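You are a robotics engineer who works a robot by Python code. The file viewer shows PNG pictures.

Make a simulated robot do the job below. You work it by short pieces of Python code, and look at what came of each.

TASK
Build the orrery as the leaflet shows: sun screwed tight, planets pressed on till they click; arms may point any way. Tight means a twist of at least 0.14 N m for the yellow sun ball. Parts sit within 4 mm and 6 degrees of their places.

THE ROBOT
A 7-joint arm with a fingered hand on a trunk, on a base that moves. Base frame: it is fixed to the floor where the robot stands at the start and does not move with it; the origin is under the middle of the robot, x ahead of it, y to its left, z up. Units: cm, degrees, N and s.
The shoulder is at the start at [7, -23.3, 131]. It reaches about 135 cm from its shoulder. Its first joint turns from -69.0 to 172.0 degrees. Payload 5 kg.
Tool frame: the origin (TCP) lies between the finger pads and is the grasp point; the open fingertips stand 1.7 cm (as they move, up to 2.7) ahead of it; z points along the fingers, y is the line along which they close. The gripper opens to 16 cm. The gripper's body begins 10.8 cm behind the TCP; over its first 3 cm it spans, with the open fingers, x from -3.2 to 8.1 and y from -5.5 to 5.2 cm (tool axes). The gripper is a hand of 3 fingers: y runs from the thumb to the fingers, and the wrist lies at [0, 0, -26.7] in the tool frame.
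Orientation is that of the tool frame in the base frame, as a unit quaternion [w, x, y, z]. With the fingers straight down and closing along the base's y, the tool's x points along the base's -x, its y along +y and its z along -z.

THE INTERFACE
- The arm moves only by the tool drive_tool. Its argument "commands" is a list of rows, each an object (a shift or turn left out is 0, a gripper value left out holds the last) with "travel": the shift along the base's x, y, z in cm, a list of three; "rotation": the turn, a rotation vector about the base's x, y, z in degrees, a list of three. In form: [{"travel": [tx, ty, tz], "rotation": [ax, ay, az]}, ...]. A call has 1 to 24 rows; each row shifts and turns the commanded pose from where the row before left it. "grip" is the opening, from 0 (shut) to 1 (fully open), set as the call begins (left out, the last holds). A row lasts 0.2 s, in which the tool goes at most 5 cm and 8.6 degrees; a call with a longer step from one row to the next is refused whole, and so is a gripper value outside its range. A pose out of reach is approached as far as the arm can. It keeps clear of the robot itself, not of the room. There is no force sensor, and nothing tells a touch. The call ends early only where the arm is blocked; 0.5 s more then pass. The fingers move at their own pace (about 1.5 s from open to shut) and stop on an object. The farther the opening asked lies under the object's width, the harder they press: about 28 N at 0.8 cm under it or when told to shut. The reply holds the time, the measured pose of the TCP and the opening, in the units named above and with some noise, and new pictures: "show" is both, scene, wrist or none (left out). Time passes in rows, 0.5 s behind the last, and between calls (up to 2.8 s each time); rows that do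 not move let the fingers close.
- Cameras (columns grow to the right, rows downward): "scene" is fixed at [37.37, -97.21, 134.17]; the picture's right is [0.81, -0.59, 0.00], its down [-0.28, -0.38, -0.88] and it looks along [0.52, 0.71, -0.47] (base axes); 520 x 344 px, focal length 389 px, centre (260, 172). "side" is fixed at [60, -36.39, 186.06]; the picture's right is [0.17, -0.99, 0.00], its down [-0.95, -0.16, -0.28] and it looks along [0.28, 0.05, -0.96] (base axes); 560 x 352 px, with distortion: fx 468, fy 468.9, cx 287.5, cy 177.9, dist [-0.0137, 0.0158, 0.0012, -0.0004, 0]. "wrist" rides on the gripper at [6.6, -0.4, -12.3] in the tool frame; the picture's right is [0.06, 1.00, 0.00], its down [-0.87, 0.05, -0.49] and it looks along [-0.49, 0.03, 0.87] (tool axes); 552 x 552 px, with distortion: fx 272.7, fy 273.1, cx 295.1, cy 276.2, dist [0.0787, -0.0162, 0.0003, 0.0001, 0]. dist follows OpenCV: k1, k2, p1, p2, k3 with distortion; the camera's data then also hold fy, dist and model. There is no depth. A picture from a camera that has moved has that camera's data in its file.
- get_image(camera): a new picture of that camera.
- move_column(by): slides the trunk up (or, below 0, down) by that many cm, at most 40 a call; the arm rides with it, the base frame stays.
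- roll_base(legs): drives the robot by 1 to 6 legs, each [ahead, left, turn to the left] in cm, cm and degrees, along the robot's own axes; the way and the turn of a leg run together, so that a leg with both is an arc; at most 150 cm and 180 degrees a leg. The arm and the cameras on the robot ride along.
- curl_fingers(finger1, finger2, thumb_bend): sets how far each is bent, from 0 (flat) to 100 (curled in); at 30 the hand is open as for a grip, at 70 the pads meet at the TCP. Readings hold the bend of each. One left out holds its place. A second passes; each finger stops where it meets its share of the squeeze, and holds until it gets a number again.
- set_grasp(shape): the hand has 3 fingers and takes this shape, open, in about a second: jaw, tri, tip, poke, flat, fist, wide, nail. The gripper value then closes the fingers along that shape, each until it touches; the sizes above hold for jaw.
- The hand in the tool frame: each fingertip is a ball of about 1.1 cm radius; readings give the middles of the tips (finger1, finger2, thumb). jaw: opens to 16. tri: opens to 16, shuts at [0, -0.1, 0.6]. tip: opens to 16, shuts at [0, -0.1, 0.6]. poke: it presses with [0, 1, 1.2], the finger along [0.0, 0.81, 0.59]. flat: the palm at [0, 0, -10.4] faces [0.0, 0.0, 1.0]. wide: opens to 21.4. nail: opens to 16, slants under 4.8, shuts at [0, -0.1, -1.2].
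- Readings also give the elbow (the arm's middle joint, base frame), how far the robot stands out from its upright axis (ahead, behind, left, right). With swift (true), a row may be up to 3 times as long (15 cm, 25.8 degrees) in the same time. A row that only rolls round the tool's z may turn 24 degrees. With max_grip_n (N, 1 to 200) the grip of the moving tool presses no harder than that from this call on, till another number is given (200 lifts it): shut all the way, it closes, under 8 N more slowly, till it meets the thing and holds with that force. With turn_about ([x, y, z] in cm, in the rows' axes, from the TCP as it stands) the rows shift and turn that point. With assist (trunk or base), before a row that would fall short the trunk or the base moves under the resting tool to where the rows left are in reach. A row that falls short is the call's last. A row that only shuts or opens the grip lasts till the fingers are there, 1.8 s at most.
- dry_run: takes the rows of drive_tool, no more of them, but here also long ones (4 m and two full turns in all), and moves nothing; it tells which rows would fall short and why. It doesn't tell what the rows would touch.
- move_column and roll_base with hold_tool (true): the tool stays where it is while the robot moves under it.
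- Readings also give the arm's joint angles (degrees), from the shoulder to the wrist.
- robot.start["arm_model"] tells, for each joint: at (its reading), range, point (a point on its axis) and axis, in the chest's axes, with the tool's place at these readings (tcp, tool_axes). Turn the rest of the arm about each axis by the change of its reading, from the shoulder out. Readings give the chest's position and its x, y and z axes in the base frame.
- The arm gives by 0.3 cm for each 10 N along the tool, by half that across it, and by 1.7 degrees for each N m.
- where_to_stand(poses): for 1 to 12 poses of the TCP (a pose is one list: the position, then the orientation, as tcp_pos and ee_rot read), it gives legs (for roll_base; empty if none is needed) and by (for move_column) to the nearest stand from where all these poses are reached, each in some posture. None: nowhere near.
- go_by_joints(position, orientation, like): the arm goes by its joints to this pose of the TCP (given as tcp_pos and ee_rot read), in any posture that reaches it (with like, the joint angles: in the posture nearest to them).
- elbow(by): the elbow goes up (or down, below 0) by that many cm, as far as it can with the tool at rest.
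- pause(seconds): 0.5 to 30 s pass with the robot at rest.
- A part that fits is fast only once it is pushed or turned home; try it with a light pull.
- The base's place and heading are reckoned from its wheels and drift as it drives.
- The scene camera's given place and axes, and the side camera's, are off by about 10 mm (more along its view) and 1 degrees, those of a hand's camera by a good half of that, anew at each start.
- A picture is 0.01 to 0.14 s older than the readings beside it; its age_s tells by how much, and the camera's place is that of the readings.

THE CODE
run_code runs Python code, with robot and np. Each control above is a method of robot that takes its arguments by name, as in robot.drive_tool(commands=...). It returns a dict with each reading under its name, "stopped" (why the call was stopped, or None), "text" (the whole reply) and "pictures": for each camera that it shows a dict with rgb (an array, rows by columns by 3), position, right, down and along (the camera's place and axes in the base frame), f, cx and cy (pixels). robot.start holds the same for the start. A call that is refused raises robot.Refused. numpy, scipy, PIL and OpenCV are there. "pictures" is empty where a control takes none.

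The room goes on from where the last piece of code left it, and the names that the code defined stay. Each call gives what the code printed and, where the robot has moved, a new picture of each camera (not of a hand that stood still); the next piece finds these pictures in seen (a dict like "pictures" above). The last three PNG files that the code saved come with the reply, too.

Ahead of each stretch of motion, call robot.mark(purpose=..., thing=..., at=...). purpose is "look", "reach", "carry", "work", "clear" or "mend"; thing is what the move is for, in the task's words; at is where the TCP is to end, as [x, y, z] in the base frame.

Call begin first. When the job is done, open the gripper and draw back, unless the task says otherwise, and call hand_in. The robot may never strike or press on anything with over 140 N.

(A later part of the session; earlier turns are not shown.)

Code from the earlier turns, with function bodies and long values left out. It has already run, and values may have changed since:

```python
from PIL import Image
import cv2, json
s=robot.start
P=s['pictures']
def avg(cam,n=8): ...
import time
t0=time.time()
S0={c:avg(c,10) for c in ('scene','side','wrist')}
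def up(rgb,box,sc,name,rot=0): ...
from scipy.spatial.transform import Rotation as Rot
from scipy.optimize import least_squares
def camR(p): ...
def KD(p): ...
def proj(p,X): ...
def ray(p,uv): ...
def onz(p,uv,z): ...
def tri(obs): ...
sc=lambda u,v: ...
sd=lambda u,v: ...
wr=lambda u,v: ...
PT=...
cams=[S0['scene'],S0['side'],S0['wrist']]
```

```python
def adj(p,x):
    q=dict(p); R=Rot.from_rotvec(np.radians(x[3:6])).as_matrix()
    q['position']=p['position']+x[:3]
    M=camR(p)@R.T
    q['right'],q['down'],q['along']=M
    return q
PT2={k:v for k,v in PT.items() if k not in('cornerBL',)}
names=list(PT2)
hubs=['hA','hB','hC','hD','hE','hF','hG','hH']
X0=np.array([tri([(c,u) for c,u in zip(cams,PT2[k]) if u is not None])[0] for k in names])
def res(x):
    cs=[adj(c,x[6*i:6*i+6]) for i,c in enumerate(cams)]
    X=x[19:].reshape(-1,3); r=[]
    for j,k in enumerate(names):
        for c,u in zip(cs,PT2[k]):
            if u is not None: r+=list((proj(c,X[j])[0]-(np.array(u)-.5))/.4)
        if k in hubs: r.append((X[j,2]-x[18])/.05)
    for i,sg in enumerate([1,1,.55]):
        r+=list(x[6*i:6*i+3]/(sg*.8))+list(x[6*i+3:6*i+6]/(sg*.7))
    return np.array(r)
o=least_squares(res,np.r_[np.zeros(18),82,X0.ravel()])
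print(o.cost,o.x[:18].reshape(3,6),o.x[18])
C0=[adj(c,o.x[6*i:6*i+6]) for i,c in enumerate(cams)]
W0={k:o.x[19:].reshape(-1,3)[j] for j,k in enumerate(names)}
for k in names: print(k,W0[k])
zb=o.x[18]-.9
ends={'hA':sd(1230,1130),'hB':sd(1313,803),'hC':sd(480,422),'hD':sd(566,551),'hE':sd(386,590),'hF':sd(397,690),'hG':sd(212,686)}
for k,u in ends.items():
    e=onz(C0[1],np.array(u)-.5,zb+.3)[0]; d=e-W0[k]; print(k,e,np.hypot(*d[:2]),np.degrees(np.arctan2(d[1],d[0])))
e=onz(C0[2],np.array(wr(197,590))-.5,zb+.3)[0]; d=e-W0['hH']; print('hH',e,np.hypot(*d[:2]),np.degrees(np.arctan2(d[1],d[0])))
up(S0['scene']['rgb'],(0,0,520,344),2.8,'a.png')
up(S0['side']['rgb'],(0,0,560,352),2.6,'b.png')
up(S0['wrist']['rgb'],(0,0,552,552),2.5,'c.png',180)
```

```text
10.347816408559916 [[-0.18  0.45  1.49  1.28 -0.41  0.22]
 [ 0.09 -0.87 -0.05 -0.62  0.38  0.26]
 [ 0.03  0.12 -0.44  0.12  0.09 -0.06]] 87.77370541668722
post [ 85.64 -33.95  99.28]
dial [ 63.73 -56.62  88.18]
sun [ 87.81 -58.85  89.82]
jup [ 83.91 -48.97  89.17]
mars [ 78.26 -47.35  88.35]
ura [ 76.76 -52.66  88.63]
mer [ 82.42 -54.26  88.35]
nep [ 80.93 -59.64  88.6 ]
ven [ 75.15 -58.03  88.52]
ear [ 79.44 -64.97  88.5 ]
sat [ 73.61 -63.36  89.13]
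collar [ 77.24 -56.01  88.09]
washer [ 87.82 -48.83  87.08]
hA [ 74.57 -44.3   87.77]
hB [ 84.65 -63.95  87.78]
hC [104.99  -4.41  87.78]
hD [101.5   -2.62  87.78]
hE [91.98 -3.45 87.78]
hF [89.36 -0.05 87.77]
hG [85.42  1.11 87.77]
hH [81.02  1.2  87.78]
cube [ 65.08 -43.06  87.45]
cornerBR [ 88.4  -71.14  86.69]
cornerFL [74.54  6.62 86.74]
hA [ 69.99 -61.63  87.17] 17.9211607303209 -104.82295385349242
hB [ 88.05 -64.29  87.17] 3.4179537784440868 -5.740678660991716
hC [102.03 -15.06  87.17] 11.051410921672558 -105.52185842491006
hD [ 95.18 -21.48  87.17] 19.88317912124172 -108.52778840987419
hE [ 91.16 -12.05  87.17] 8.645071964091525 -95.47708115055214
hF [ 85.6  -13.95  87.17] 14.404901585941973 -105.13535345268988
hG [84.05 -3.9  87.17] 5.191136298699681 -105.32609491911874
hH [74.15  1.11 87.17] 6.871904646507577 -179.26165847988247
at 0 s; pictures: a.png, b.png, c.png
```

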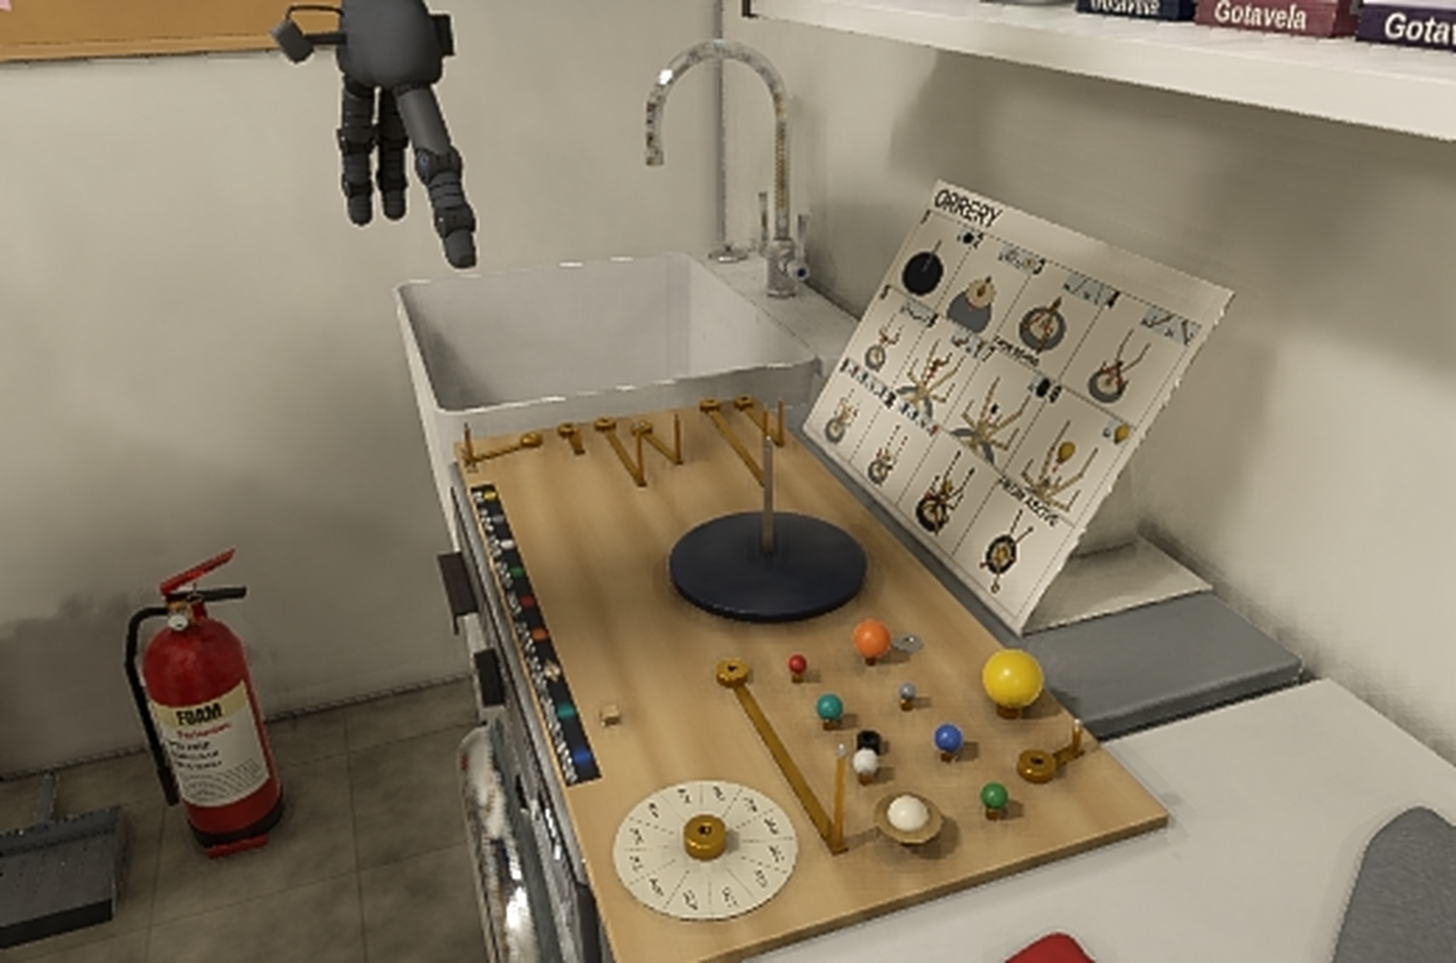

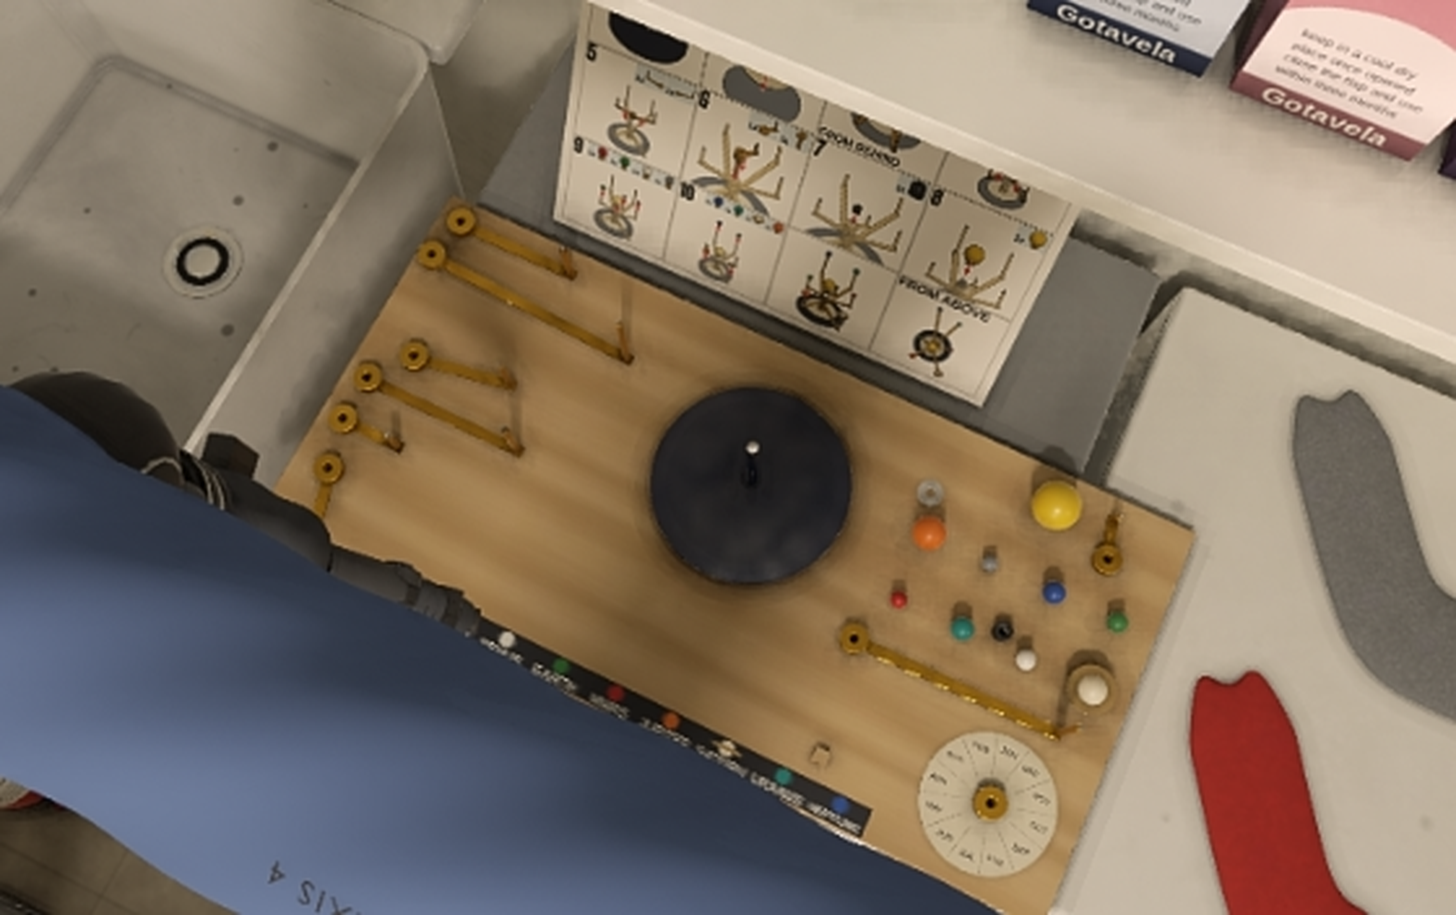

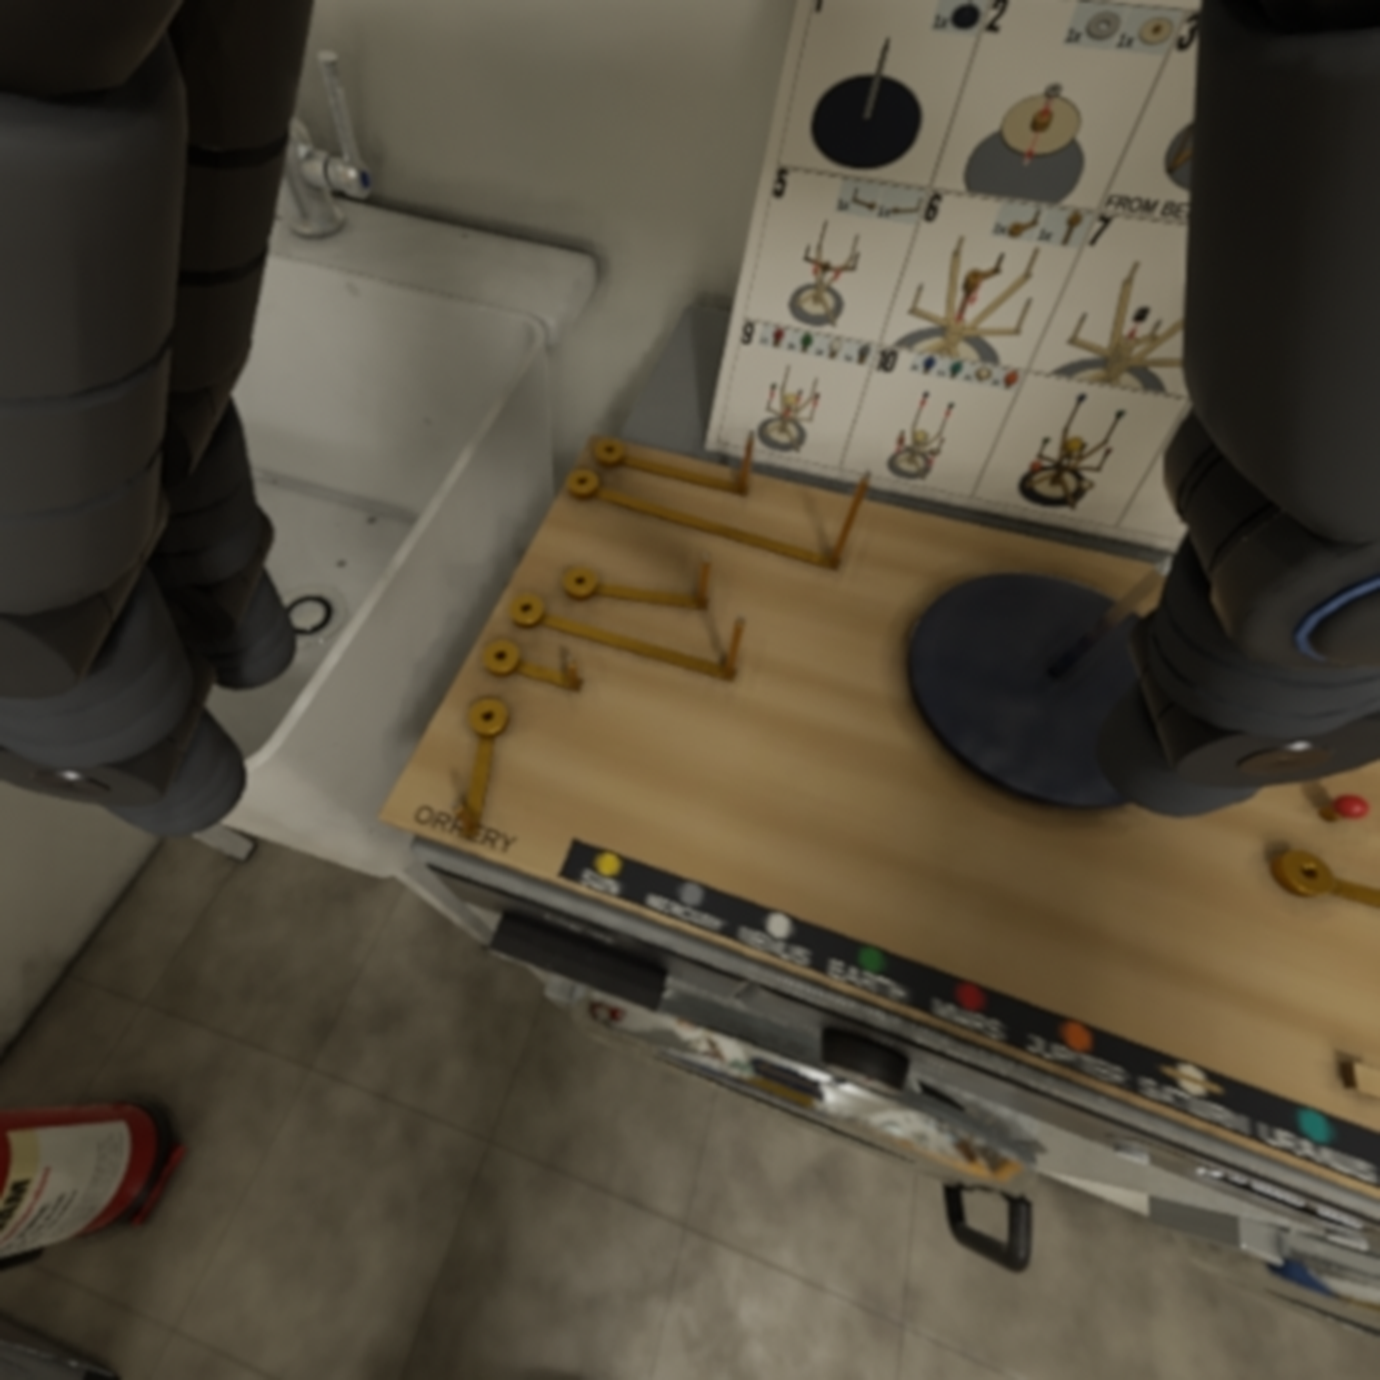

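```python
def line2(pa,ua,pb,ub):
    # plane of line in cam a, cut by rays of cam b
    d=ray(pa,ua); n=np.cross(d[0],d[1])
    e=ray(pb,ub); t=((pa['position']-pb['position'])@n)/(e@n)
    return pb['position']+e*t[:,None]
print('shelf',line2(C0[0],np.array([(745,17),(1456,135)])/2.8,C0[1],np.array([(590,0),(1076,210),(1456,385+20)])/2.6))
print('leaf BL',tri([(C0[0],np.array((803,430))/2.8),(C0[1],np.array((554,220))/2.6),(C0[2],552-np.array((707,447))/2.5)]))
print('leaf BR',tri([(C0[0],np.array((1020,633))/2.8),(C0[1],np.array((981,405))/2.6)]))
print('leaf left edge',line2(C0[1],np.array([(554,220),(588,5)])/2.6,C0[0],np.array([(803,430),(938,180)])/2.8))
print('leaf right edge',line2(C0[1],np.array([(981,405),(1076,210)])/2.6,C0[0],np.array([(1020,633),(1234,291)])/2.8))
print('sink back corner',tri([(C0[0],np.array((815,362))/2.8),(C0[1],np.array((425,62))/2.6),(C0[2],552-np.array((545,330))/2.5)]))
print('sink front corner',tri([(C0[0],np.array((445,411))/2.8),(C0[2],552-np.array((262,760))/2.5)]))
def Rdown(yaw):  # yaw 0: camera looks to +x, fingers on +y
    return Rot.from_euler('z',yaw,degrees=True)*Rot.from_quat([0,1,0,0])
def q_of(R):
    x,y,z,w=R.as_quat(); return [float(w),float(x),float(y),float(z)]
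poses=[[105,-4.4,88.5]+q_of(Rdown(-15)),[63.7,-56.6,89]+q_of(Rdown(-15)),[85.6,-34,105]+q_of(Rdown(-15)),[81,1,88.5]+q_of(Rdown(-15)),[85,-64,88.5]+q_of(Rdown(-15)),[101.5,-2.6,105]+q_of(Rdown(-15))]
print(robot.where_to_stand(poses=poses)['text'])
for p in poses:
    r=robot.dry_run(commands=[{'travel':list(np.array(p[:3])-s['tcp_pos']),'rotation':[0,0,-15]}])
    print(p[:3],r['text'])
```

```text
shelf [[101.07 -21.77 127.92]
 [ 92.86 -49.67 128.18]
 [ 85.27 -69.45 128.66]]
leaf BL (array([107.43, -12.21,  86.23]), [0.2, 0.8, 0.9])
leaf BR (array([ 96.62, -52.41,  86.2 ]), [0.2, 0.2])
leaf left edge [[107.48 -12.24  86.18]
 [120.68 -16.91 112.43]]
leaf right edge [[ 96.69 -52.42  86.19]
 [111.07 -55.98 112.04]]
sink back corner (array([121.39,   2.97,  86.38]), [0.9, 1.6, 0.6])
sink front corner (array([77.36, 14.53, 87.07]), [1.1, 2.4])
legs: [[15.0, 0.0, 0.0]]
by: 0.0
[105, -4.4, 88.5] every row is in reach
fingertips at the last pose, as now bent (base frame): [[105.7, 4.8, 87.9], [108.6, 4.0, 87.9], [102.4, -13.2, 88.1]]
[63.7, -56.6, 89] every row is in reach
fingertips at the last pose, as now bent (base frame): [[64.4, -47.4, 88.4], [67.3, -48.2, 88.4], [61.1, -65.4, 88.6]]
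[85.6, -34, 105] every row is in reach
fingertips at the last pose, as now bent (base frame): [[86.3, -24.8, 104.4], [89.2, -25.6, 104.4], [83.0, -42.8, 104.6]]
[81, 1, 88.5] every row is in reach
fingertips at the last pose, as now bent (base frame): [[81.7, 10.2, 87.9], [84.6, 9.4, 87.9], [78.4, -7.8, 88.1]]
[85, -64, 88.5] every row is in reach
fingertips at the last pose, as now bent (base frame): [[85.7, -54.8, 87.9], [88.6, -55.6, 87.9], [82.4, -72.8, 88.1]]
[101.5, -2.6, 105] every row is in reach
fingertips at the last pose, as now bent (base frame): [[102.2, 6.6, 104.4], [105.1, 5.8, 104.4], [98.9, -11.4, 104.6]]
at 0 s; pictures: scene, wrist, side
```

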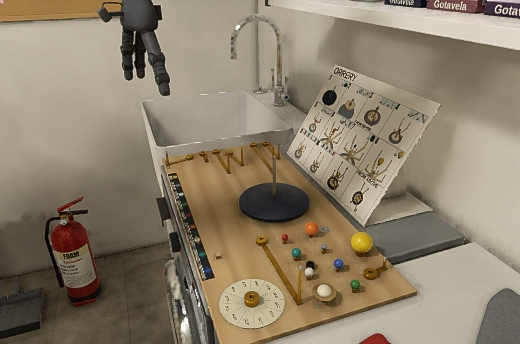

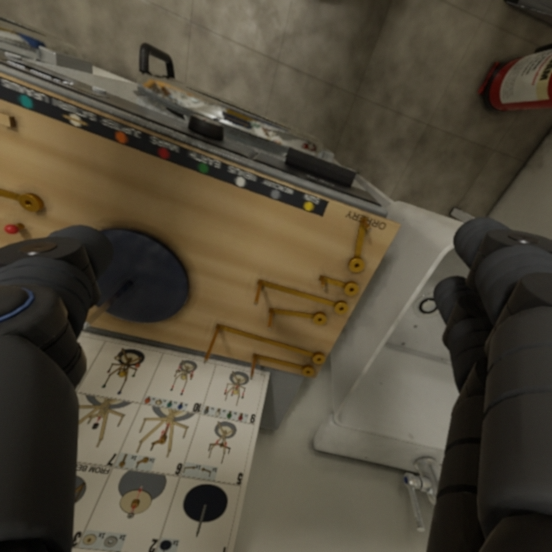

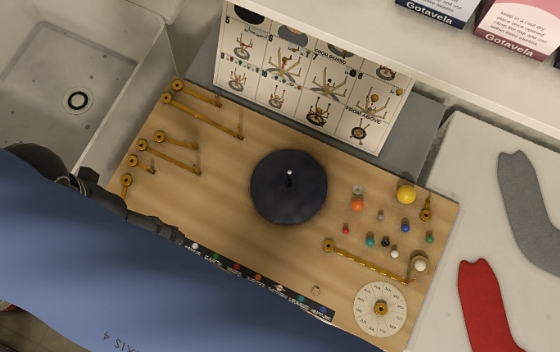

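```python
print({k:v for k,v in r.items() if k!='pictures'})
AM=s['arm_model']; q0=np.array(AM['at']); AP=np.array(AM['point']); AX=np.array(AM['axis']); AX/=np.linalg.norm(AX,axis=1,keepdims=True); RNG=np.array(AM['range'])
def fk(q,chest=None,cax=None):
    R=np.eye(3); t=np.zeros(3); pts=[]
    for i in range(7):
        pts.append(R@AP[i]+t)
        Ri=Rot.from_rotvec(AX[i]*np.radians(q[i]-q0[i])).as_matrix()
        t=t+R@(AP[i]-Ri@AP[i]); R=R@Ri
    pts.append(R@np.array(AM['tcp'])+t); T=R@np.array(AM['tool_axes']).T
    chest=np.array(s['chest position'] if chest is None else chest); C=np.array(s['chest axes'] if cax is None else cax).T
    return np.array(pts)@C.T+chest, C@T
print(fk(q0))
def ik(p,R,qi,chest=None,ez=None,w=0.002):
    def f(q):
        P_,T=fk(q,chest); e=Rot.from_matrix(T@R.as_matrix().T).as_rotvec()
        r=np.r_[P_[-1]-p,e*50,(q-qi)*w]
        if ez is not None: r=np.r_[r,(P_[3,2]-ez)*.1]
        return r
    o=least_squares(f,np.clip(qi,RNG[:,0]+.1,RNG[:,1]-.1),bounds=(RNG[:,0],RNG[:,1]))
    return o.x,np.linalg.norm(f(o.x)[:6])
U=np.array([.961,-.276,0]);V=np.array([.276,.961,0])
for dx,dz in((0,0),(15,0),(15,15),(15,-10)):
    ch=np.array(s['chest position'])+[dx,0,dz]; print('stand',dx,dz)
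    for nm,p in (('C',[105,-4.4,88.5]),('dial',[63.7,-56.6,89]),('post',[85.6,-34,103]),('post',[85.6,-34,90]),('sun',[87.8,-58.8,90]),('H',[81,1,88.5])):
        q,e=ik(np.array(p),Rdown(-15),q0,ch); P_,_=fk(q,ch)
        print(nm,q.round(0),round(e,2),'elb',P_[3].round(0),'J5 u,z',(P_[4]@U).round(1),P_[4,2].round(1))
```

```text
{'stopped': None, 'text': 'every row is in reach\nfingertips at the last pose, as now bent (base frame): [[102.2, 6.6, 104.4], [105.1, 5.8, 104.4], [98.9, -11.4, 104.6]]', 'every row is in reach': '', 'fingertips at the last pose, as now bent (base frame)': [[102.2, 6.6, 104.4], [105.1, 5.8, 104.4], [98.9, -11.4, 104.6]]}
(array([[  7.09, -14.52, 131.04],
       [  7.08, -23.32, 131.04],
       [ 20.02, -31.93, 137.55],
       [ 52.21, -48.86, 152.92],
       [ 64.79,  -8.28, 149.99],
       [ 68.27,  -8.92, 141.25],
       [ 68.29,  -8.94, 135.75],
       [ 68.37,  -8.98, 114.58]]), array([[-1.,  0.,  0.],
       [ 0.,  1., -0.],
       [-0., -0., -1.]]))
stand 0 0
C [  97.   -4. -141.   36.  -60.   44.   65.] 0.0 elb [ 63. -17. 135.] J5 u,z 96.1 121.9
dial [ 106.   72. -118.  107.  -76.    1.   48.] 0.0 elb [ 27. -76. 135.] J5 u,z 76.7 125.1
post [ 110.   40. -115.   86.  -80.   16.   59.] 0.0 elb [ 50. -57. 145.] J5 u,z 89.4 138.7
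post [ 102.   40. -117.   86.  -71.   11.   60.] 0.0 elb [ 52. -57. 139.] J5 u,z 90.1 125.9
sun [ 104.   47. -126.   68.  -69.   18.   36.] 0.0 elb [ 47. -63. 139.] J5 u,z 98.8 125.6
H [  97.   16. -110.   87.  -72.    8.   87.] 0.0 elb [ 62. -35. 137.] J5 u,z 76.3 124.5
stand 15 0
C [  98.   15. -114.   74.  -71.   13.   74.] 0.0 elb [ 77. -34. 137.] J5 u,z 100.1 124.4
dial [ 105.   87. -114.  124.  -82.   -4.   51.] 0.0 elb [ 28. -79. 131.] J5 u,z 77.4 125.1
post [ 112.   52. -111.  111.  -82.   11.   72.] 0.0 elb [ 57. -66. 144.] J5 u,z 89.9 138.9
post [ 103.   52. -115.  109.  -74.    3.   71.] 0.0 elb [ 59. -65. 138.] J5 u,z 91.2 126.1
sun [ 107.   64. -120.   93.  -74.    6.   43.] 0.0 elb [ 49. -72. 137.] J5 u,z 99.9 126.0
H [  97.   20. -108.  110.  -73.    1.  103.] 0.0 elb [ 76. -40. 137.] J5 u,z 77.4 124.6
stand 15 15
C [  88.   12. -117.   67.  -64.    9.   72.] 0.0 elb [ 78. -32. 143.] J5 u,z 100.7 124.5
dial [  95.   82. -125.  117.  -63.  -12.   47.] 0.0 elb [ 33. -79. 145.] J5 u,z 78.4 124.9
post [ 102.   51. -116.  109.  -72.    2.   71.] 0.0 elb [ 59. -65. 152.] J5 u,z 91.4 139.1
post [  92.   49. -119.  103.  -63.   -5.   68.] 0.0 elb [ 62. -63. 146.] J5 u,z 92.3 126.1
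sun [  96.   60. -125.   88.  -60.    4.   43.] 0.0 elb [ 53. -71. 147.] J5 u,z 100.2 126.1
H [  87.   18. -113.  103.  -67.   -8.   98.] 0.0 elb [ 76. -38. 141.] J5 u,z 78.9 124.5
stand 15 -10
C [ 104.   16. -112.   75.  -76.   17.   74.] 0.0 elb [ 76. -35. 133.] J5 u,z 99.4 124.2
dial [ 145.   81. -147.  125.  -84.    5.   55.] 3.14 elb [ 31. -79. 128.] J5 u,z 78.1 123.6
post [ 124.   50. -116.  110.  -84.   20.   71.] 0.0 elb [ 55. -64. 141.] J5 u,z 88.5 138.5
post [ 110.   52. -112.  111.  -80.    9.   72.] 0.0 elb [ 57. -66. 132.] J5 u,z 90.2 126.0
sun [ 113.   65. -117.   94.  -83.    9.   42.] 0.0 elb [ 48. -73. 130.] J5 u,z 99.6 126.0
H [ 104.   21. -104.  112.  -77.    9.  105.] 0.0 elb [ 74. -40. 133.] J5 u,z 76.1 124.5
at 0 s; pictures: none, as the robot has not moved
```

```python
np.set_printoptions(precision=3,suppress=True,linewidth=170)
for i in range(5):
    r=robot.get_image(camera='wrist'); p=r['pictures']['wrist']
    print(p['position'],p['right'],p['along'],p['age_s'],[k for k in r if k!='pictures'], p['rgb'][200,300])
print(s['pictures']['wrist']['position'])
def Rq(q): return Rot.from_quat([q[1],q[2],q[3],q[0]])
CMD={'p':np.array(s['tcp_pos'],float),'R':Rq(s['ee_rot'])}
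LOG=[]; LAST={'r':s}
def yaw_of(R):
    m=R.as_matrix(); return np.degrees(np.arctan2(-m[1,0],-m[0,0]))
def rows_for(way,v=4.0,w=7.5,ease=True,start=None):
    # way: list of (pos, Rot); smooth time law over the polyline, corners rounded by the sampling
    ps=[CMD['p'] if start is None else start[0]]+[np.array(a,float) for a,b in way]; Rs=[CMD['R'] if start is None else start[1]]+[b for a,b in way]
    L=[max(np.linalg.norm(ps[i+1]-ps[i])/v,np.degrees((Rs[i+1]*Rs[i].inv()).magnitude())/w,1e-6) for i in range(len(way))]
    cum=np.r_[0,np.cumsum(L)]; T=cum[-1]
    if ease and T>1.2:
        n=int(np.ceil(T+1.0)); wt=np.ones(n); wt[0]=wt[-1]=.5
    else:
        n=int(np.ceil(T-1e-6)) or 1; wt=np.ones(n)
    ts=np.cumsum(wt)/wt.sum()*T
    rows=[];pp,Rp=ps[0],Rs[0]
    for t in ts:
        i=min(np.searchsorted(cum,t-1e-9)-1,len(way)-1); i=max(i,0); a=(t-cum[i])/L[i]
        p=ps[i]+a*(ps[i+1]-ps[i]); R=Rot.from_rotvec(a*(Rs[i+1]*Rs[i].inv()).as_rotvec())*Rs[i]
        rows.append({'travel':[float(x) for x in p-pp],'rotation':[float(x) for x in np.degrees((R*Rp.inv()).as_rotvec())]}); pp,Rp=p,R
    return rows
def drive(rows,quiet=False,**kw):
    for i in range(0,len(rows),24):
        ch=rows[i:i+24]
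        r=robot.drive_tool(commands=ch,**kw); kw={k:v for k,v in kw.items() if k in('swift',)}
        for x in ch:
            CMD['p']=CMD['p']+np.array(x.get('travel',[0,0,0])); CMD['R']=Rot.from_rotvec(np.radians(x.get('rotation',[0,0,0])))*CMD['R']
        LAST['r']=r; LOG.append((dict(CMD),{k:v for k,v in r.items() if k!='pictures'}))
        if r['stopped']: print('STOPPED',r['text']); break
    if not quiet: rep(r)
    return r
def rep(r):
    R=Rq(r['ee_rot'])
    print('t',r['t'],'cmd',CMD['p'].round(2),'tcp',r['tcp_pos'],'err',(np.array(r['tcp_pos'])-CMD['p']).round(2),'rot err',np.degrees((R*CMD['R'].inv()).as_rotvec()).round(2),'yaw',round(yaw_of(R),1),'grip',r['grip_width'],r['shape'])
    print('   q',r['joint angles'],'tips',r['fingertips'],'bend',r['bend'],'chest',r['chest position'])
def go(way,v=4.0,w=7.5,ease=True,**kw): return drive(rows_for(way,v,w,ease),**kw)
SH={}
def snap(name,n=4,cams=('wrist',)):
    for c in cams:
        ps=[robot.get_image(camera=c)['pictures'][c] for i in range(n)]
        q=dict(ps[-1]); f=np.mean([p['rgb'].astype(np.float32) for p in ps],0); q['f32']=f; q['rgb']=np.clip(f+.5,0,255).astype(np.uint8)
        for k in('position','right','down','along'): q[k]=np.mean([p[k] for p in ps],0)
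        q['r']={k:v for k,v in LAST['r'].items() if k!='pictures'}; q['cmd']=dict(CMD)
        SH[name if c=='wrist' else name+'_'+c]=q
    return SH.get(name)
snap('start',6,('wrist','scene','side'))
print(rows_for([([69,-27,110],Rdown(-8))]))
```

```text
[ 62.17  -9.76 126.44] [-0.063  0.998 -0.001] [ 0.49   0.03  -0.871] 0.047 ['stopped', 'text', 'taken'] [30 30 30]
[ 62.17  -9.76 126.44] [-0.063  0.998 -0.001] [ 0.49   0.03  -0.871] 0.047 ['stopped', 'text', 'taken'] [34 35 33]
[ 62.17  -9.76 126.44] [-0.063  0.998 -0.001] [ 0.49   0.03  -0.871] 0.047 ['stopped', 'text', 'taken'] [32 32 31]
[ 62.17  -9.76 126.44] [-0.063  0.998 -0.001] [ 0.49   0.03  -0.871] 0.047 ['stopped', 'text', 'taken'] [33 32 32]
[ 62.17  -9.76 126.44] [-0.063  0.998 -0.001] [ 0.49   0.03  -0.871] 0.047 ['stopped', 'text', 'taken'] [34 34 33]
[ 62.17  -9.76 126.44]
[{'travel': [0.01099999999999568, -1.7650000000000006, -0.4210000000000065], 'rotation': [-0.023681026516747822, -0.009840516593864925, -0.7999986658035995]}, {'travel': [0.02200000000000557, -3.5299999999999994, -0.8419999999999845], 'rotation': [-0.04736205303349556, -0.019681033187729756, -1.5999973316071996]}, {'travel': [0.02199999999999136, -3.5299999999999976, -0.842000000000013], 'rotation': [-0.047362053033495596, -0.0196810331877298, -1.5999973316071976]}, {'travel': [0.02200000000000557, -3.530000000000001, -0.8419999999999845], 'rotation': [-0.04736205303349561, -0.0196810331877298, -1.5999973316071987]}, {'travel': [0.02200000000000557, -3.530000000000001, -0.842000000000013], 'rotation': [-0.04736205303349553, -0.01968103318772978, -1.5999973316072003]}, {'travel': [0.01099999999999568, -1.7650000000000006, -0.42099999999999227], 'rotation': [-0.0236810265167478, -0.009840516593864881, -0.7999986658035998]}]
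at 0 s; pictures: none, as the robot has not moved
```

```python
robot.mark(purpose='reach',thing='calendar dial',at=[63.7,-56.6,88.5])
r=go([([69,-34,109],Rdown(-10))])
snap('a1',6,('wrist','scene','side'))
def show(name,box=None,sc=2.5,fn='a.png',rot=180):
    p=SH[name]; h,w=p['rgb'].shape[:2]
    up(p['rgb'],box or (0,0,w,h),sc,fn,rot if '_' not in name else 0)
show('a1')
```

```text
t 2.2 cmd [ 69. -34. 109.] tcp [69.04, -33.89, 108.82] err [ 0.04  0.11 -0.18] rot err [ 0.01  0.11 -0.1 ] yaw -10.1 grip 16.01 jaw
   q [128.9, 48.7, -126.3, 114.2, -75.2, 20.0, 70.1] tips [[1.53, 9.02, 0.6], [-1.51, 8.99, 0.58], [-0.04, -9.22, 0.52]] bend [30.0, 30.0, 30.0] chest [0.57, -0.57, 130.85]
at 2 s; pictures: scene, wrist, side, a.png
```

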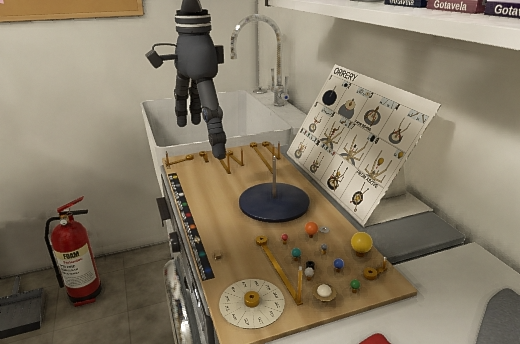

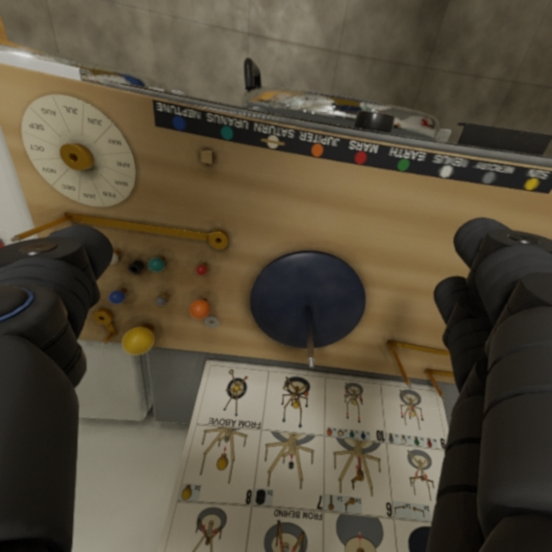

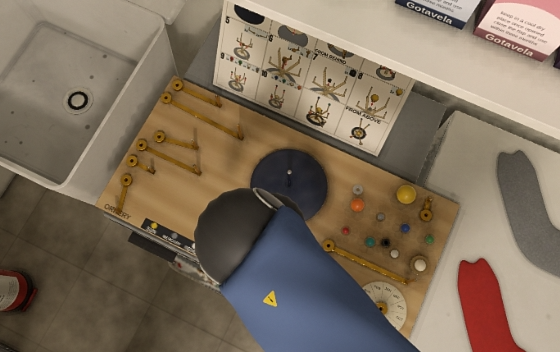

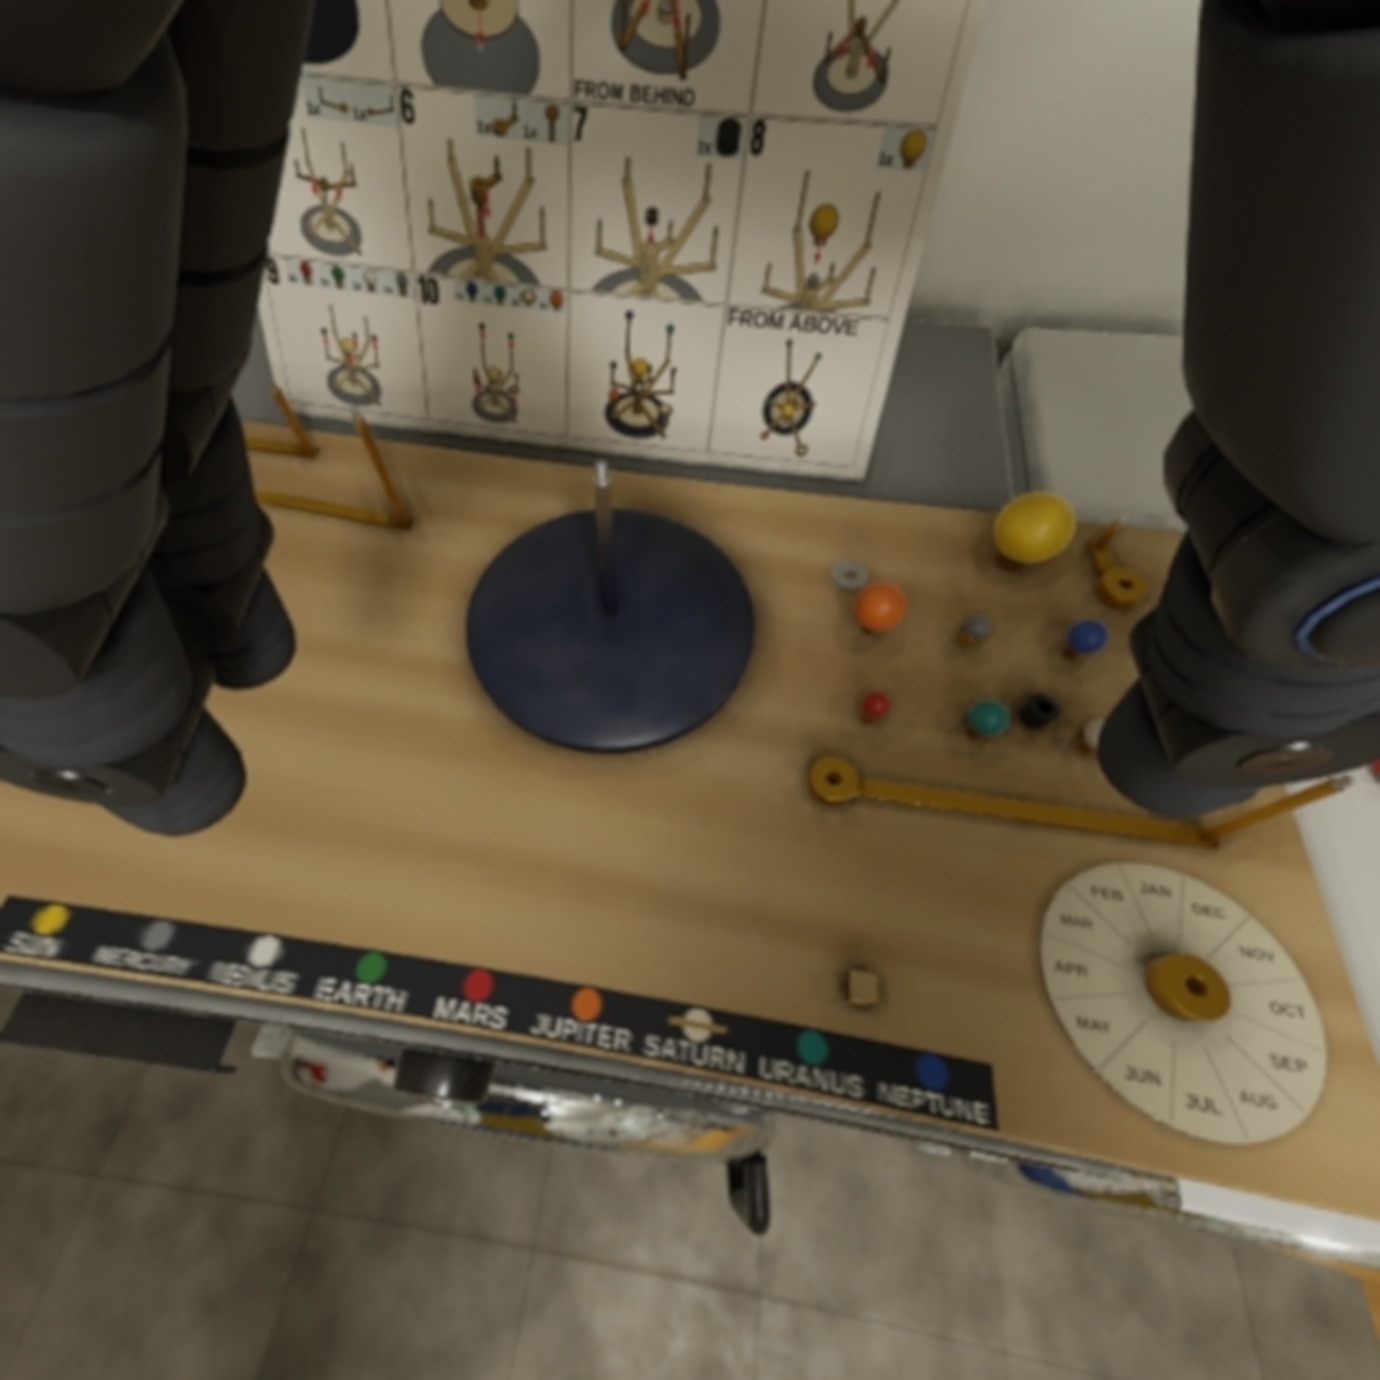

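```python
r=go([([64.5,-54.5,99],Rdown(-15))],grip=0.7)
snap('a2',6,('wrist','scene','side'))
show('a2')
```

```text
t 4.8 cmd [ 64.5 -54.5  99. ] tcp [64.44, -54.54, 99.15] err [-0.06 -0.04  0.15] rot err [-0.47 -0.05  0.18] yaw -14.8 grip 10.82 jaw
   q [130.3, 67.0, -136.6, 111.1, -76.9, 9.8, 53.9] tips [[1.46, 6.63, 0.63], [-1.48, 6.57, 0.59], [-0.01, -6.77, 0.44]] bend [42.0, 42.0, 43.0] chest [0.45, -0.78, 130.84]
at 5 s; pictures: scene, wrist, side, a.png
```

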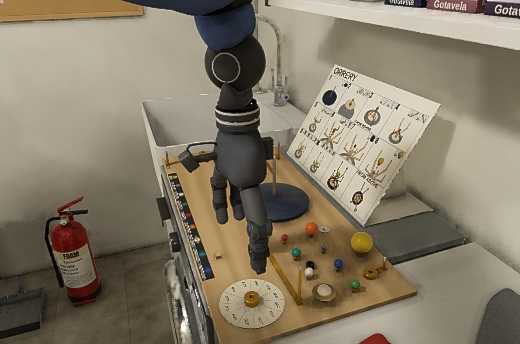

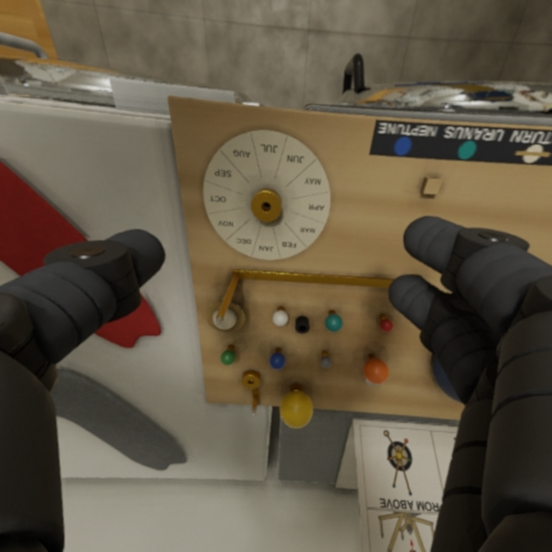

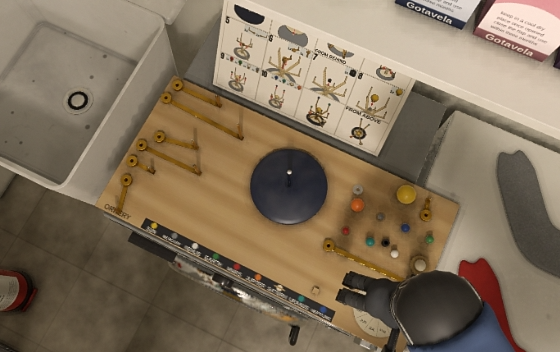

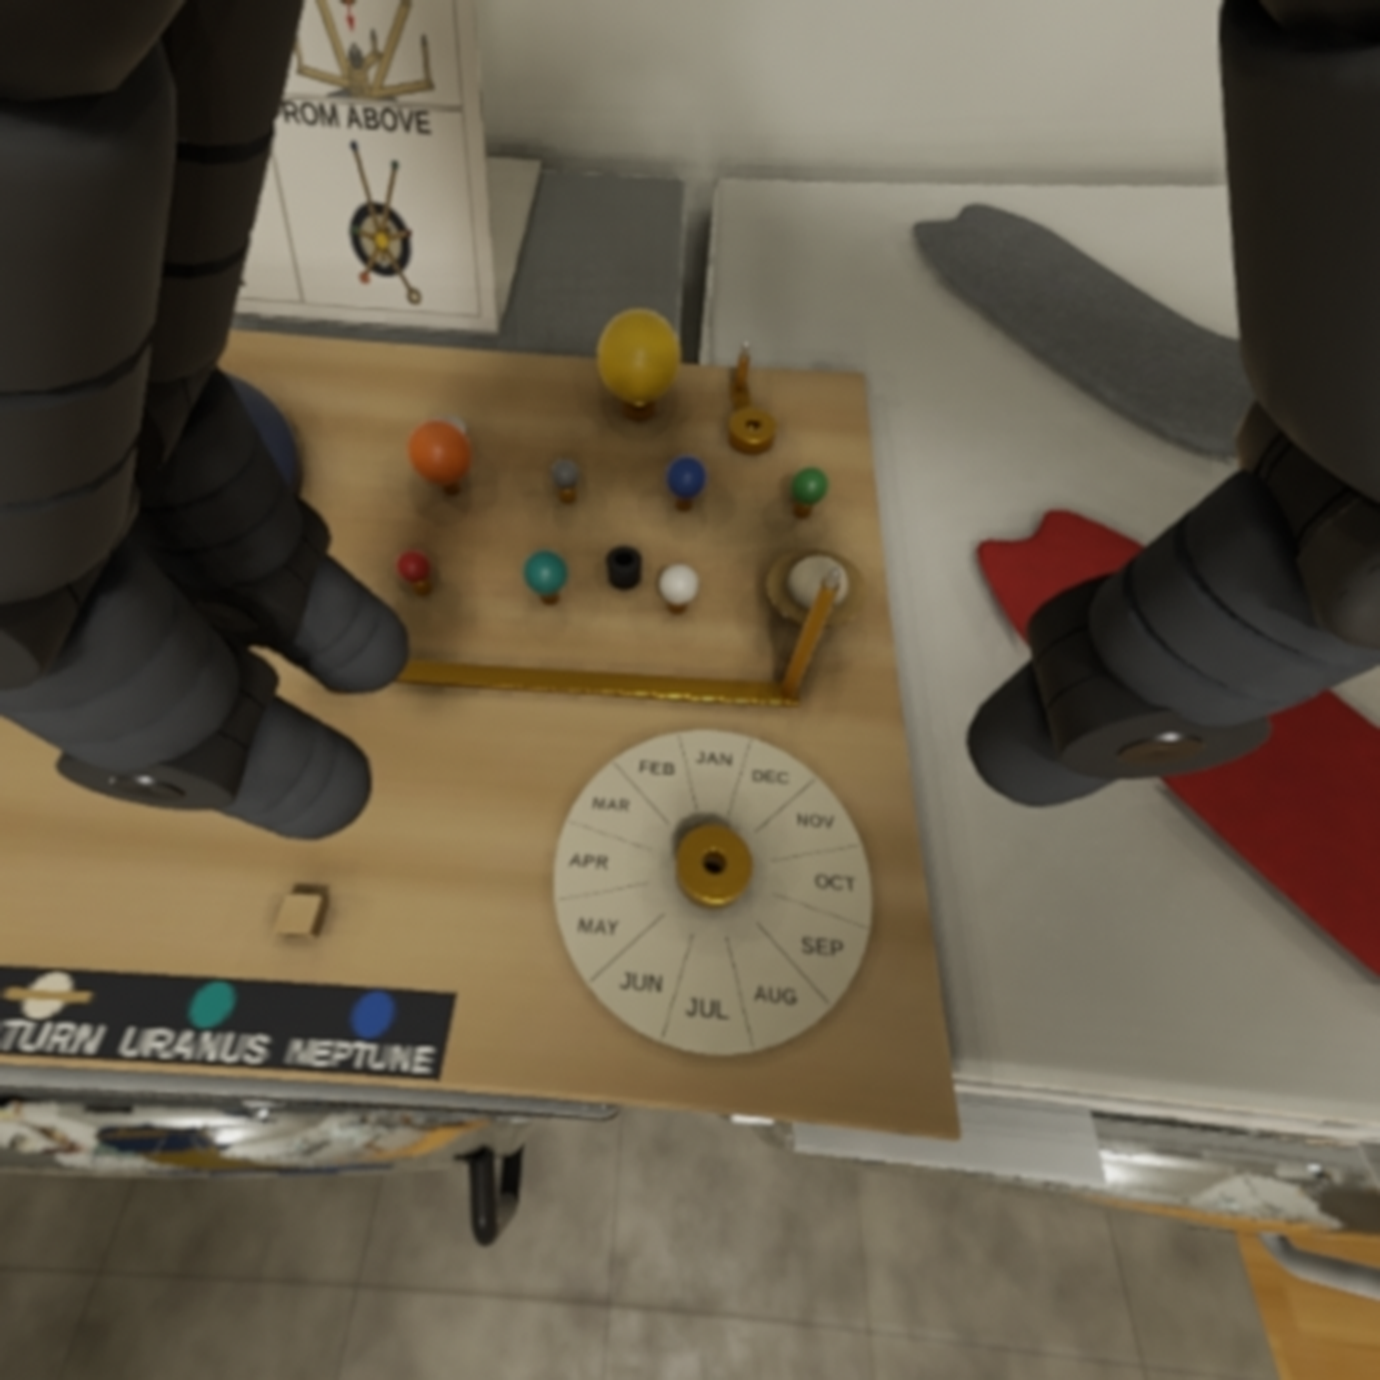

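```python
from scipy.sparse import lil_matrix
# nominal hand-eye from the start reading
_p=s['pictures']['wrist']; _R=Rq(s['ee_rot']).as_matrix()
HE_t0=_R.T@(_p['position']-np.array(s['tcp_pos'])); HE_R0=camR(_p)@_R   # rows: cam axes in tool frame
print(HE_t0,HE_R0)
for n in('a1','a2'):
    p=SH[n]; R=Rq(p['r']['ee_rot']).as_matrix(); print(R.T@(p['position']-np.array(p['r']['tcp_pos'])),(camR(p)@R).ravel())
OBS={}  # (shot,landmark)->(u,v,sigma)
def add(shot,d,f,sg=.5):
    for k,u in d.items(): OBS[(shot,k)]=(*(np.array(f(*u))-.5),sg)
w25=lambda u,v:(552-u/2.5,552-v/2.5)
for k,v in PT2.items():
    for sh,u in zip(('start_scene','start_side','start'),v):
        if u is not None: OBS[(sh,k)]=(u[0]-.5,u[1]-.5,.5)
add('a1',dict(dial=(1196,985),hA=(833,778),post=(601,467),sun=(1034,527),jup=(881,607),mars=(875,706),ura=(988,718),mer=(976,628),nep=(1088,636),hB=(1124,583),washer=(850,575),L0=(51,919),L1=(158,934),L2=(265,950),L3=(371,967),L4=(478,985),L5=(586,1004),L6=(698,1025),L7=(813,1048),L8=(932,1072),lfBR=(863,480),cube=(864,987)),w25)
add('a2',dict(dial=(714,862),sun=(639,357),jup=(440,453),mars=(413,566),ura=(545,572),mer=(565,473),nep=(686,478),ven=(679,584),ear=(810,485),hB=(753,425),L6=(48,995),L7=(212,1005),L8=(373,1015),lfBR=(498,333),cube=(299,915),cornerBR=(864,374),collar=(624,557)),w25)
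add('start',dict(L0=(608,863),L1=(692,894),L2=(778,924),L3=(871,959),L4=(970,996),L5=(1077,1036),L6=(1191,1079),L7=(1317,1126),lfBL=(707,447)),w25)
add('start_side',dict(L2=(379,983),L3=(463,1024),L4=(547,1066),L5=(632,1109),L6=(718,1151),L7=(805,1195),L8=(893,1238),lfBR=(1110,625),lfBL=(453,338)),sd)
add('start_scene',dict(L0=(124,235),L1=(140,278),L2=(156,323),L3=(173,371),L4=(192,425),L5=(213,484),L6=(236,548),L7=(261,621),L8=(289,701),lfBR=(1072,481),lfBL=(683,120)),sc)
CAL={'he':np.zeros(6),'scene':np.zeros(6),'side':np.zeros(6),'zb':86.8}
POSE={}; LM={}; ONB=set('L%d'%i for i in range(9))
def toolpose(n,x=None):
    r=SH[n]['r']; x=POSE.get(n,np.zeros(6)) if x is None else x
    return np.array(r['tcp_pos'])+x[:3], Rot.from_rotvec(np.radians(x[3:]))*Rq(r['ee_rot'])
def wcam(p,R,he=None,base=None):
    he=CAL['he'] if he is None else he; q=dict(base or SH['start']); M=R.as_matrix()
    q['position']=p+M@(HE_t0+he[:3]); A=HE_R0@Rot.from_rotvec(np.radians(he[3:])).as_matrix().T@M.T
    q['right'],q['down'],q['along']=A; return q
def cam(n,he=None,x=None):
    if '_' in n:
        c=n.split('_')[1]; return adj(SH[n],CAL[c] if x is None else x)
    return wcam(*toolpose(n,x),he,SH[n])
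TOOLOBS=[]  # (tool point, uv, sigma)
def BA(verbose=True,sp=.08,sr=.2):
    cnt={}
    for (sh,k) in OBS: cnt[k]=cnt.get(k,0)+1
    lms=[k for k in cnt if cnt[k]>=2]; li={k:i for i,k in enumerate(lms)}
    shots=sorted({sh for sh,k in OBS}); ws=[n for n in shots if '_' not in n]; wi={n:i for i,n in enumerate(ws)}
    for k in lms:
        if k not in LM: LM[k]=tri([(cam(sh),OBS[(sh,kk)][:2]) for sh,kk in OBS if kk==k])[0]
    o0=19+6*len(ws)
    x0=np.r_[CAL['he'],CAL['scene'],CAL['side'],CAL['zb'],np.ravel([POSE.get(n,np.zeros(6)) for n in ws]),np.ravel([LM[k] for k in lms])]
    G={}
    for sh in shots:
        ks=[k for (a,k) in OBS if a==sh and k in li]
        if ks: G[sh]=(ks,np.array([li[k] for k in ks]),np.array([OBS[(sh,k)] for k in ks]))
    onb=np.array([li[k] for k in lms if k in ONB],int)
    def cols(sh):
        if sh.endswith('_scene'): return list(range(6,12))
        if sh.endswith('_side'): return list(range(12,18))
        return list(range(6))+list(range(19+6*wi[sh],25+6*wi[sh]))
    def cm(sh,x):
        c=cols(sh); return cam(sh,x[:6],x[c[-6:]])
    def prior(x):
        r=[x[:3]/.35,x[3:6]/.4,x[6:9]/1,x[9:12]/.8,x[12:15]/1,x[15:18]/.8]
        for n in ws:
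            y=x[19+6*wi[n]:25+6*wi[n]]; r+= [y[:3]/sp,y[3:]/sr]
        if TOOLOBS:
            c=wcam(np.zeros(3),Rot.identity(),x[:6])
            for X,uv,sg in TOOLOBS: r.append((proj(c,X)[0]-uv)/sg)
        return np.concatenate(r)
    x=x0.copy(); N=len(x)
    for it in range(8):
        H=np.zeros((N,N)); g=np.zeros(N); X=x[o0:].reshape(-1,3); ER={}
        for sh,(ks,idx,ob) in G.items():
            c=cm(sh,x); p0=proj(c,X[idx]); e=(p0-ob[:,:2])/ob[:,2:]; ER[sh]=p0-ob[:,:2]
            w=1/np.sqrt(1+(e**2).sum(1)/6); cl=cols(sh); Jc=np.zeros((len(idx),2,len(cl))); Jx=np.zeros((len(idx),2,3))
            for a,j in enumerate(cl):
                y=x.copy(); y[j]+=1e-4; Jc[:,:,a]=(proj(cm(sh,y),X[idx])-p0)/1e-4
            for a in range(3):
                Y=X[idx].copy(); Y[:,a]+=1e-4; Jx[:,:,a]=(proj(c,Y)-p0)/1e-4
            for m in range(len(idx)):
                J=np.c_[Jc[m],Jx[m]]*w[m]/ob[m,2]; ii=cl+[o0+3*idx[m]+a for a in range(3)]
                H[np.ix_(ii,ii)]+=J.T@J; g[ii]+=J.T@(e[m]*w[m])
        r0=prior(x); J=np.zeros((len(r0),o0))
        for j in range(o0):
            y=x.copy(); y[j]+=1e-4; J[:,j]=(prior(y)-r0)/1e-4
        H[:o0,:o0]+=J.T@J; g[:o0]+=J.T@r0
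        for i in onb:
            j=o0+3*i+2; e=(x[j]-x[18]); W=1/.02**2
            H[j,j]+=W;H[18,18]+=W;H[j,18]-=W;H[18,j]-=W;g[j]+=W*e;g[18]-=W*e
        dx=-np.linalg.solve(H+1e-6*np.eye(N),g); x+=dx
        if np.abs(dx).max()<1e-3: break
    CAL.update(he=x[:6],scene=x[6:12],side=x[12:18],zb=x[18])
    for n in ws: POSE[n]=x[19+6*wi[n]:25+6*wi[n]]
    for k in lms: LM[k]=x[o0:].reshape(-1,3)[li[k]]
    if verbose:
        sdv=np.sqrt(np.diag(np.linalg.inv(H+1e-6*np.eye(N))))
        print('he',x[:6],'+-',sdv[:6]);print('scene',x[6:12],'side',x[12:18],'zb',x[18].round(3),sdv[18].round(3))
        for sh in G:
            e=np.linalg.norm(ER[sh],axis=1); print(sh,len(e),'med',np.median(e).round(2),POSE.get(sh,''),[(k,float(v.round(1))) for k,v in zip(G[sh][0],e) if v>1.2][:6])
BA()
for k in LM: print(k,LM[k].round(2),end='; ')
```

```text
[  6.744  -0.361 -12.218] [[ 0.063  0.998  0.005]
 [-0.868  0.057 -0.492]
 [-0.492  0.027  0.87 ]]
[  6.599  -0.442 -12.317] [ 0.061  0.998  0.001 -0.869  0.054 -0.491 -0.49   0.029  0.871]
[  6.769  -0.446 -12.247] [ 0.062  0.998 -0.001 -0.869  0.054 -0.492 -0.491  0.032  0.871]
he [-0.018  0.177  0.274 -0.192  0.022  0.293] +- [0.315 0.308 0.318 0.159 0.295 0.208]
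scene [-0.521  0.348  1.809  1.327 -0.244 -0.034] side [ 0.096 -0.71   0.435 -0.71   0.495 -0.019] zb 86.959 0.352
a1 22 med 0.2 [ 0.014 -0.036  0.017 -0.022 -0.051 -0.04 ] []
a2 17 med 0.23 [ 0.019  0.028 -0.017  0.058 -0.053  0.017] []
start 18 med 0.19 [-0.03   0.01  -0.014 -0.021  0.087 -0.056] []
start_scene 35 med 0.18  []
start_side 32 med 0.17  []
post [ 85.62 -34.    99.36]; dial [ 63.53 -56.71  88.33]; sun [ 87.64 -59.04  89.92]; jup [ 83.71 -49.13  89.23]; mars [ 78.09 -47.43  88.39]; ura [ 76.53 -52.79  88.72]; mer [ 82.24 -54.43  88.44]; nep [ 80.7  -59.82  88.72]; ven [ 74.94 -58.16  88.61]; ear [ 79.18 -65.17  88.65]; sat [ 73.35 -63.52  89.26]; collar [ 77.02 -56.21  88.31]; washer [ 87.66 -49.02  87.19]; hA [ 74.43 -44.36  87.8 ]; hB [ 84.46 -64.14  87.83]; hC [105.08  -4.53  87.86]; hD [101.6   -2.71  87.84]; hE [92.03 -3.5  87.91]; hF [89.45 -0.06 87.82]; hG [85.52  1.13 87.79]; hH [81.07  1.21 87.9 ]; cube [ 64.83 -43.16  87.62]; cornerBR [ 88.05 -71.44  86.9 ]; cornerFL [74.6   6.67 86.89]; L0 [72.53 -6.97 86.96]; L1 [ 71.13 -11.79  86.96]; L2 [ 69.79 -16.55  86.96]; L3 [ 68.38 -21.34  86.96]; L4 [ 66.99 -26.12  86.96]; L5 [ 65.6  -30.91  86.96]; L6 [ 64.22 -35.71  86.96]; L7 [ 62.81 -40.51  86.97]; L8 [ 61.45 -45.26  86.96]; lfBR [ 96.44 -52.53  86.19]; lfBL [107.42 -12.34  86.38];
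at 5 s; pictures: none, as the robot has not moved
```

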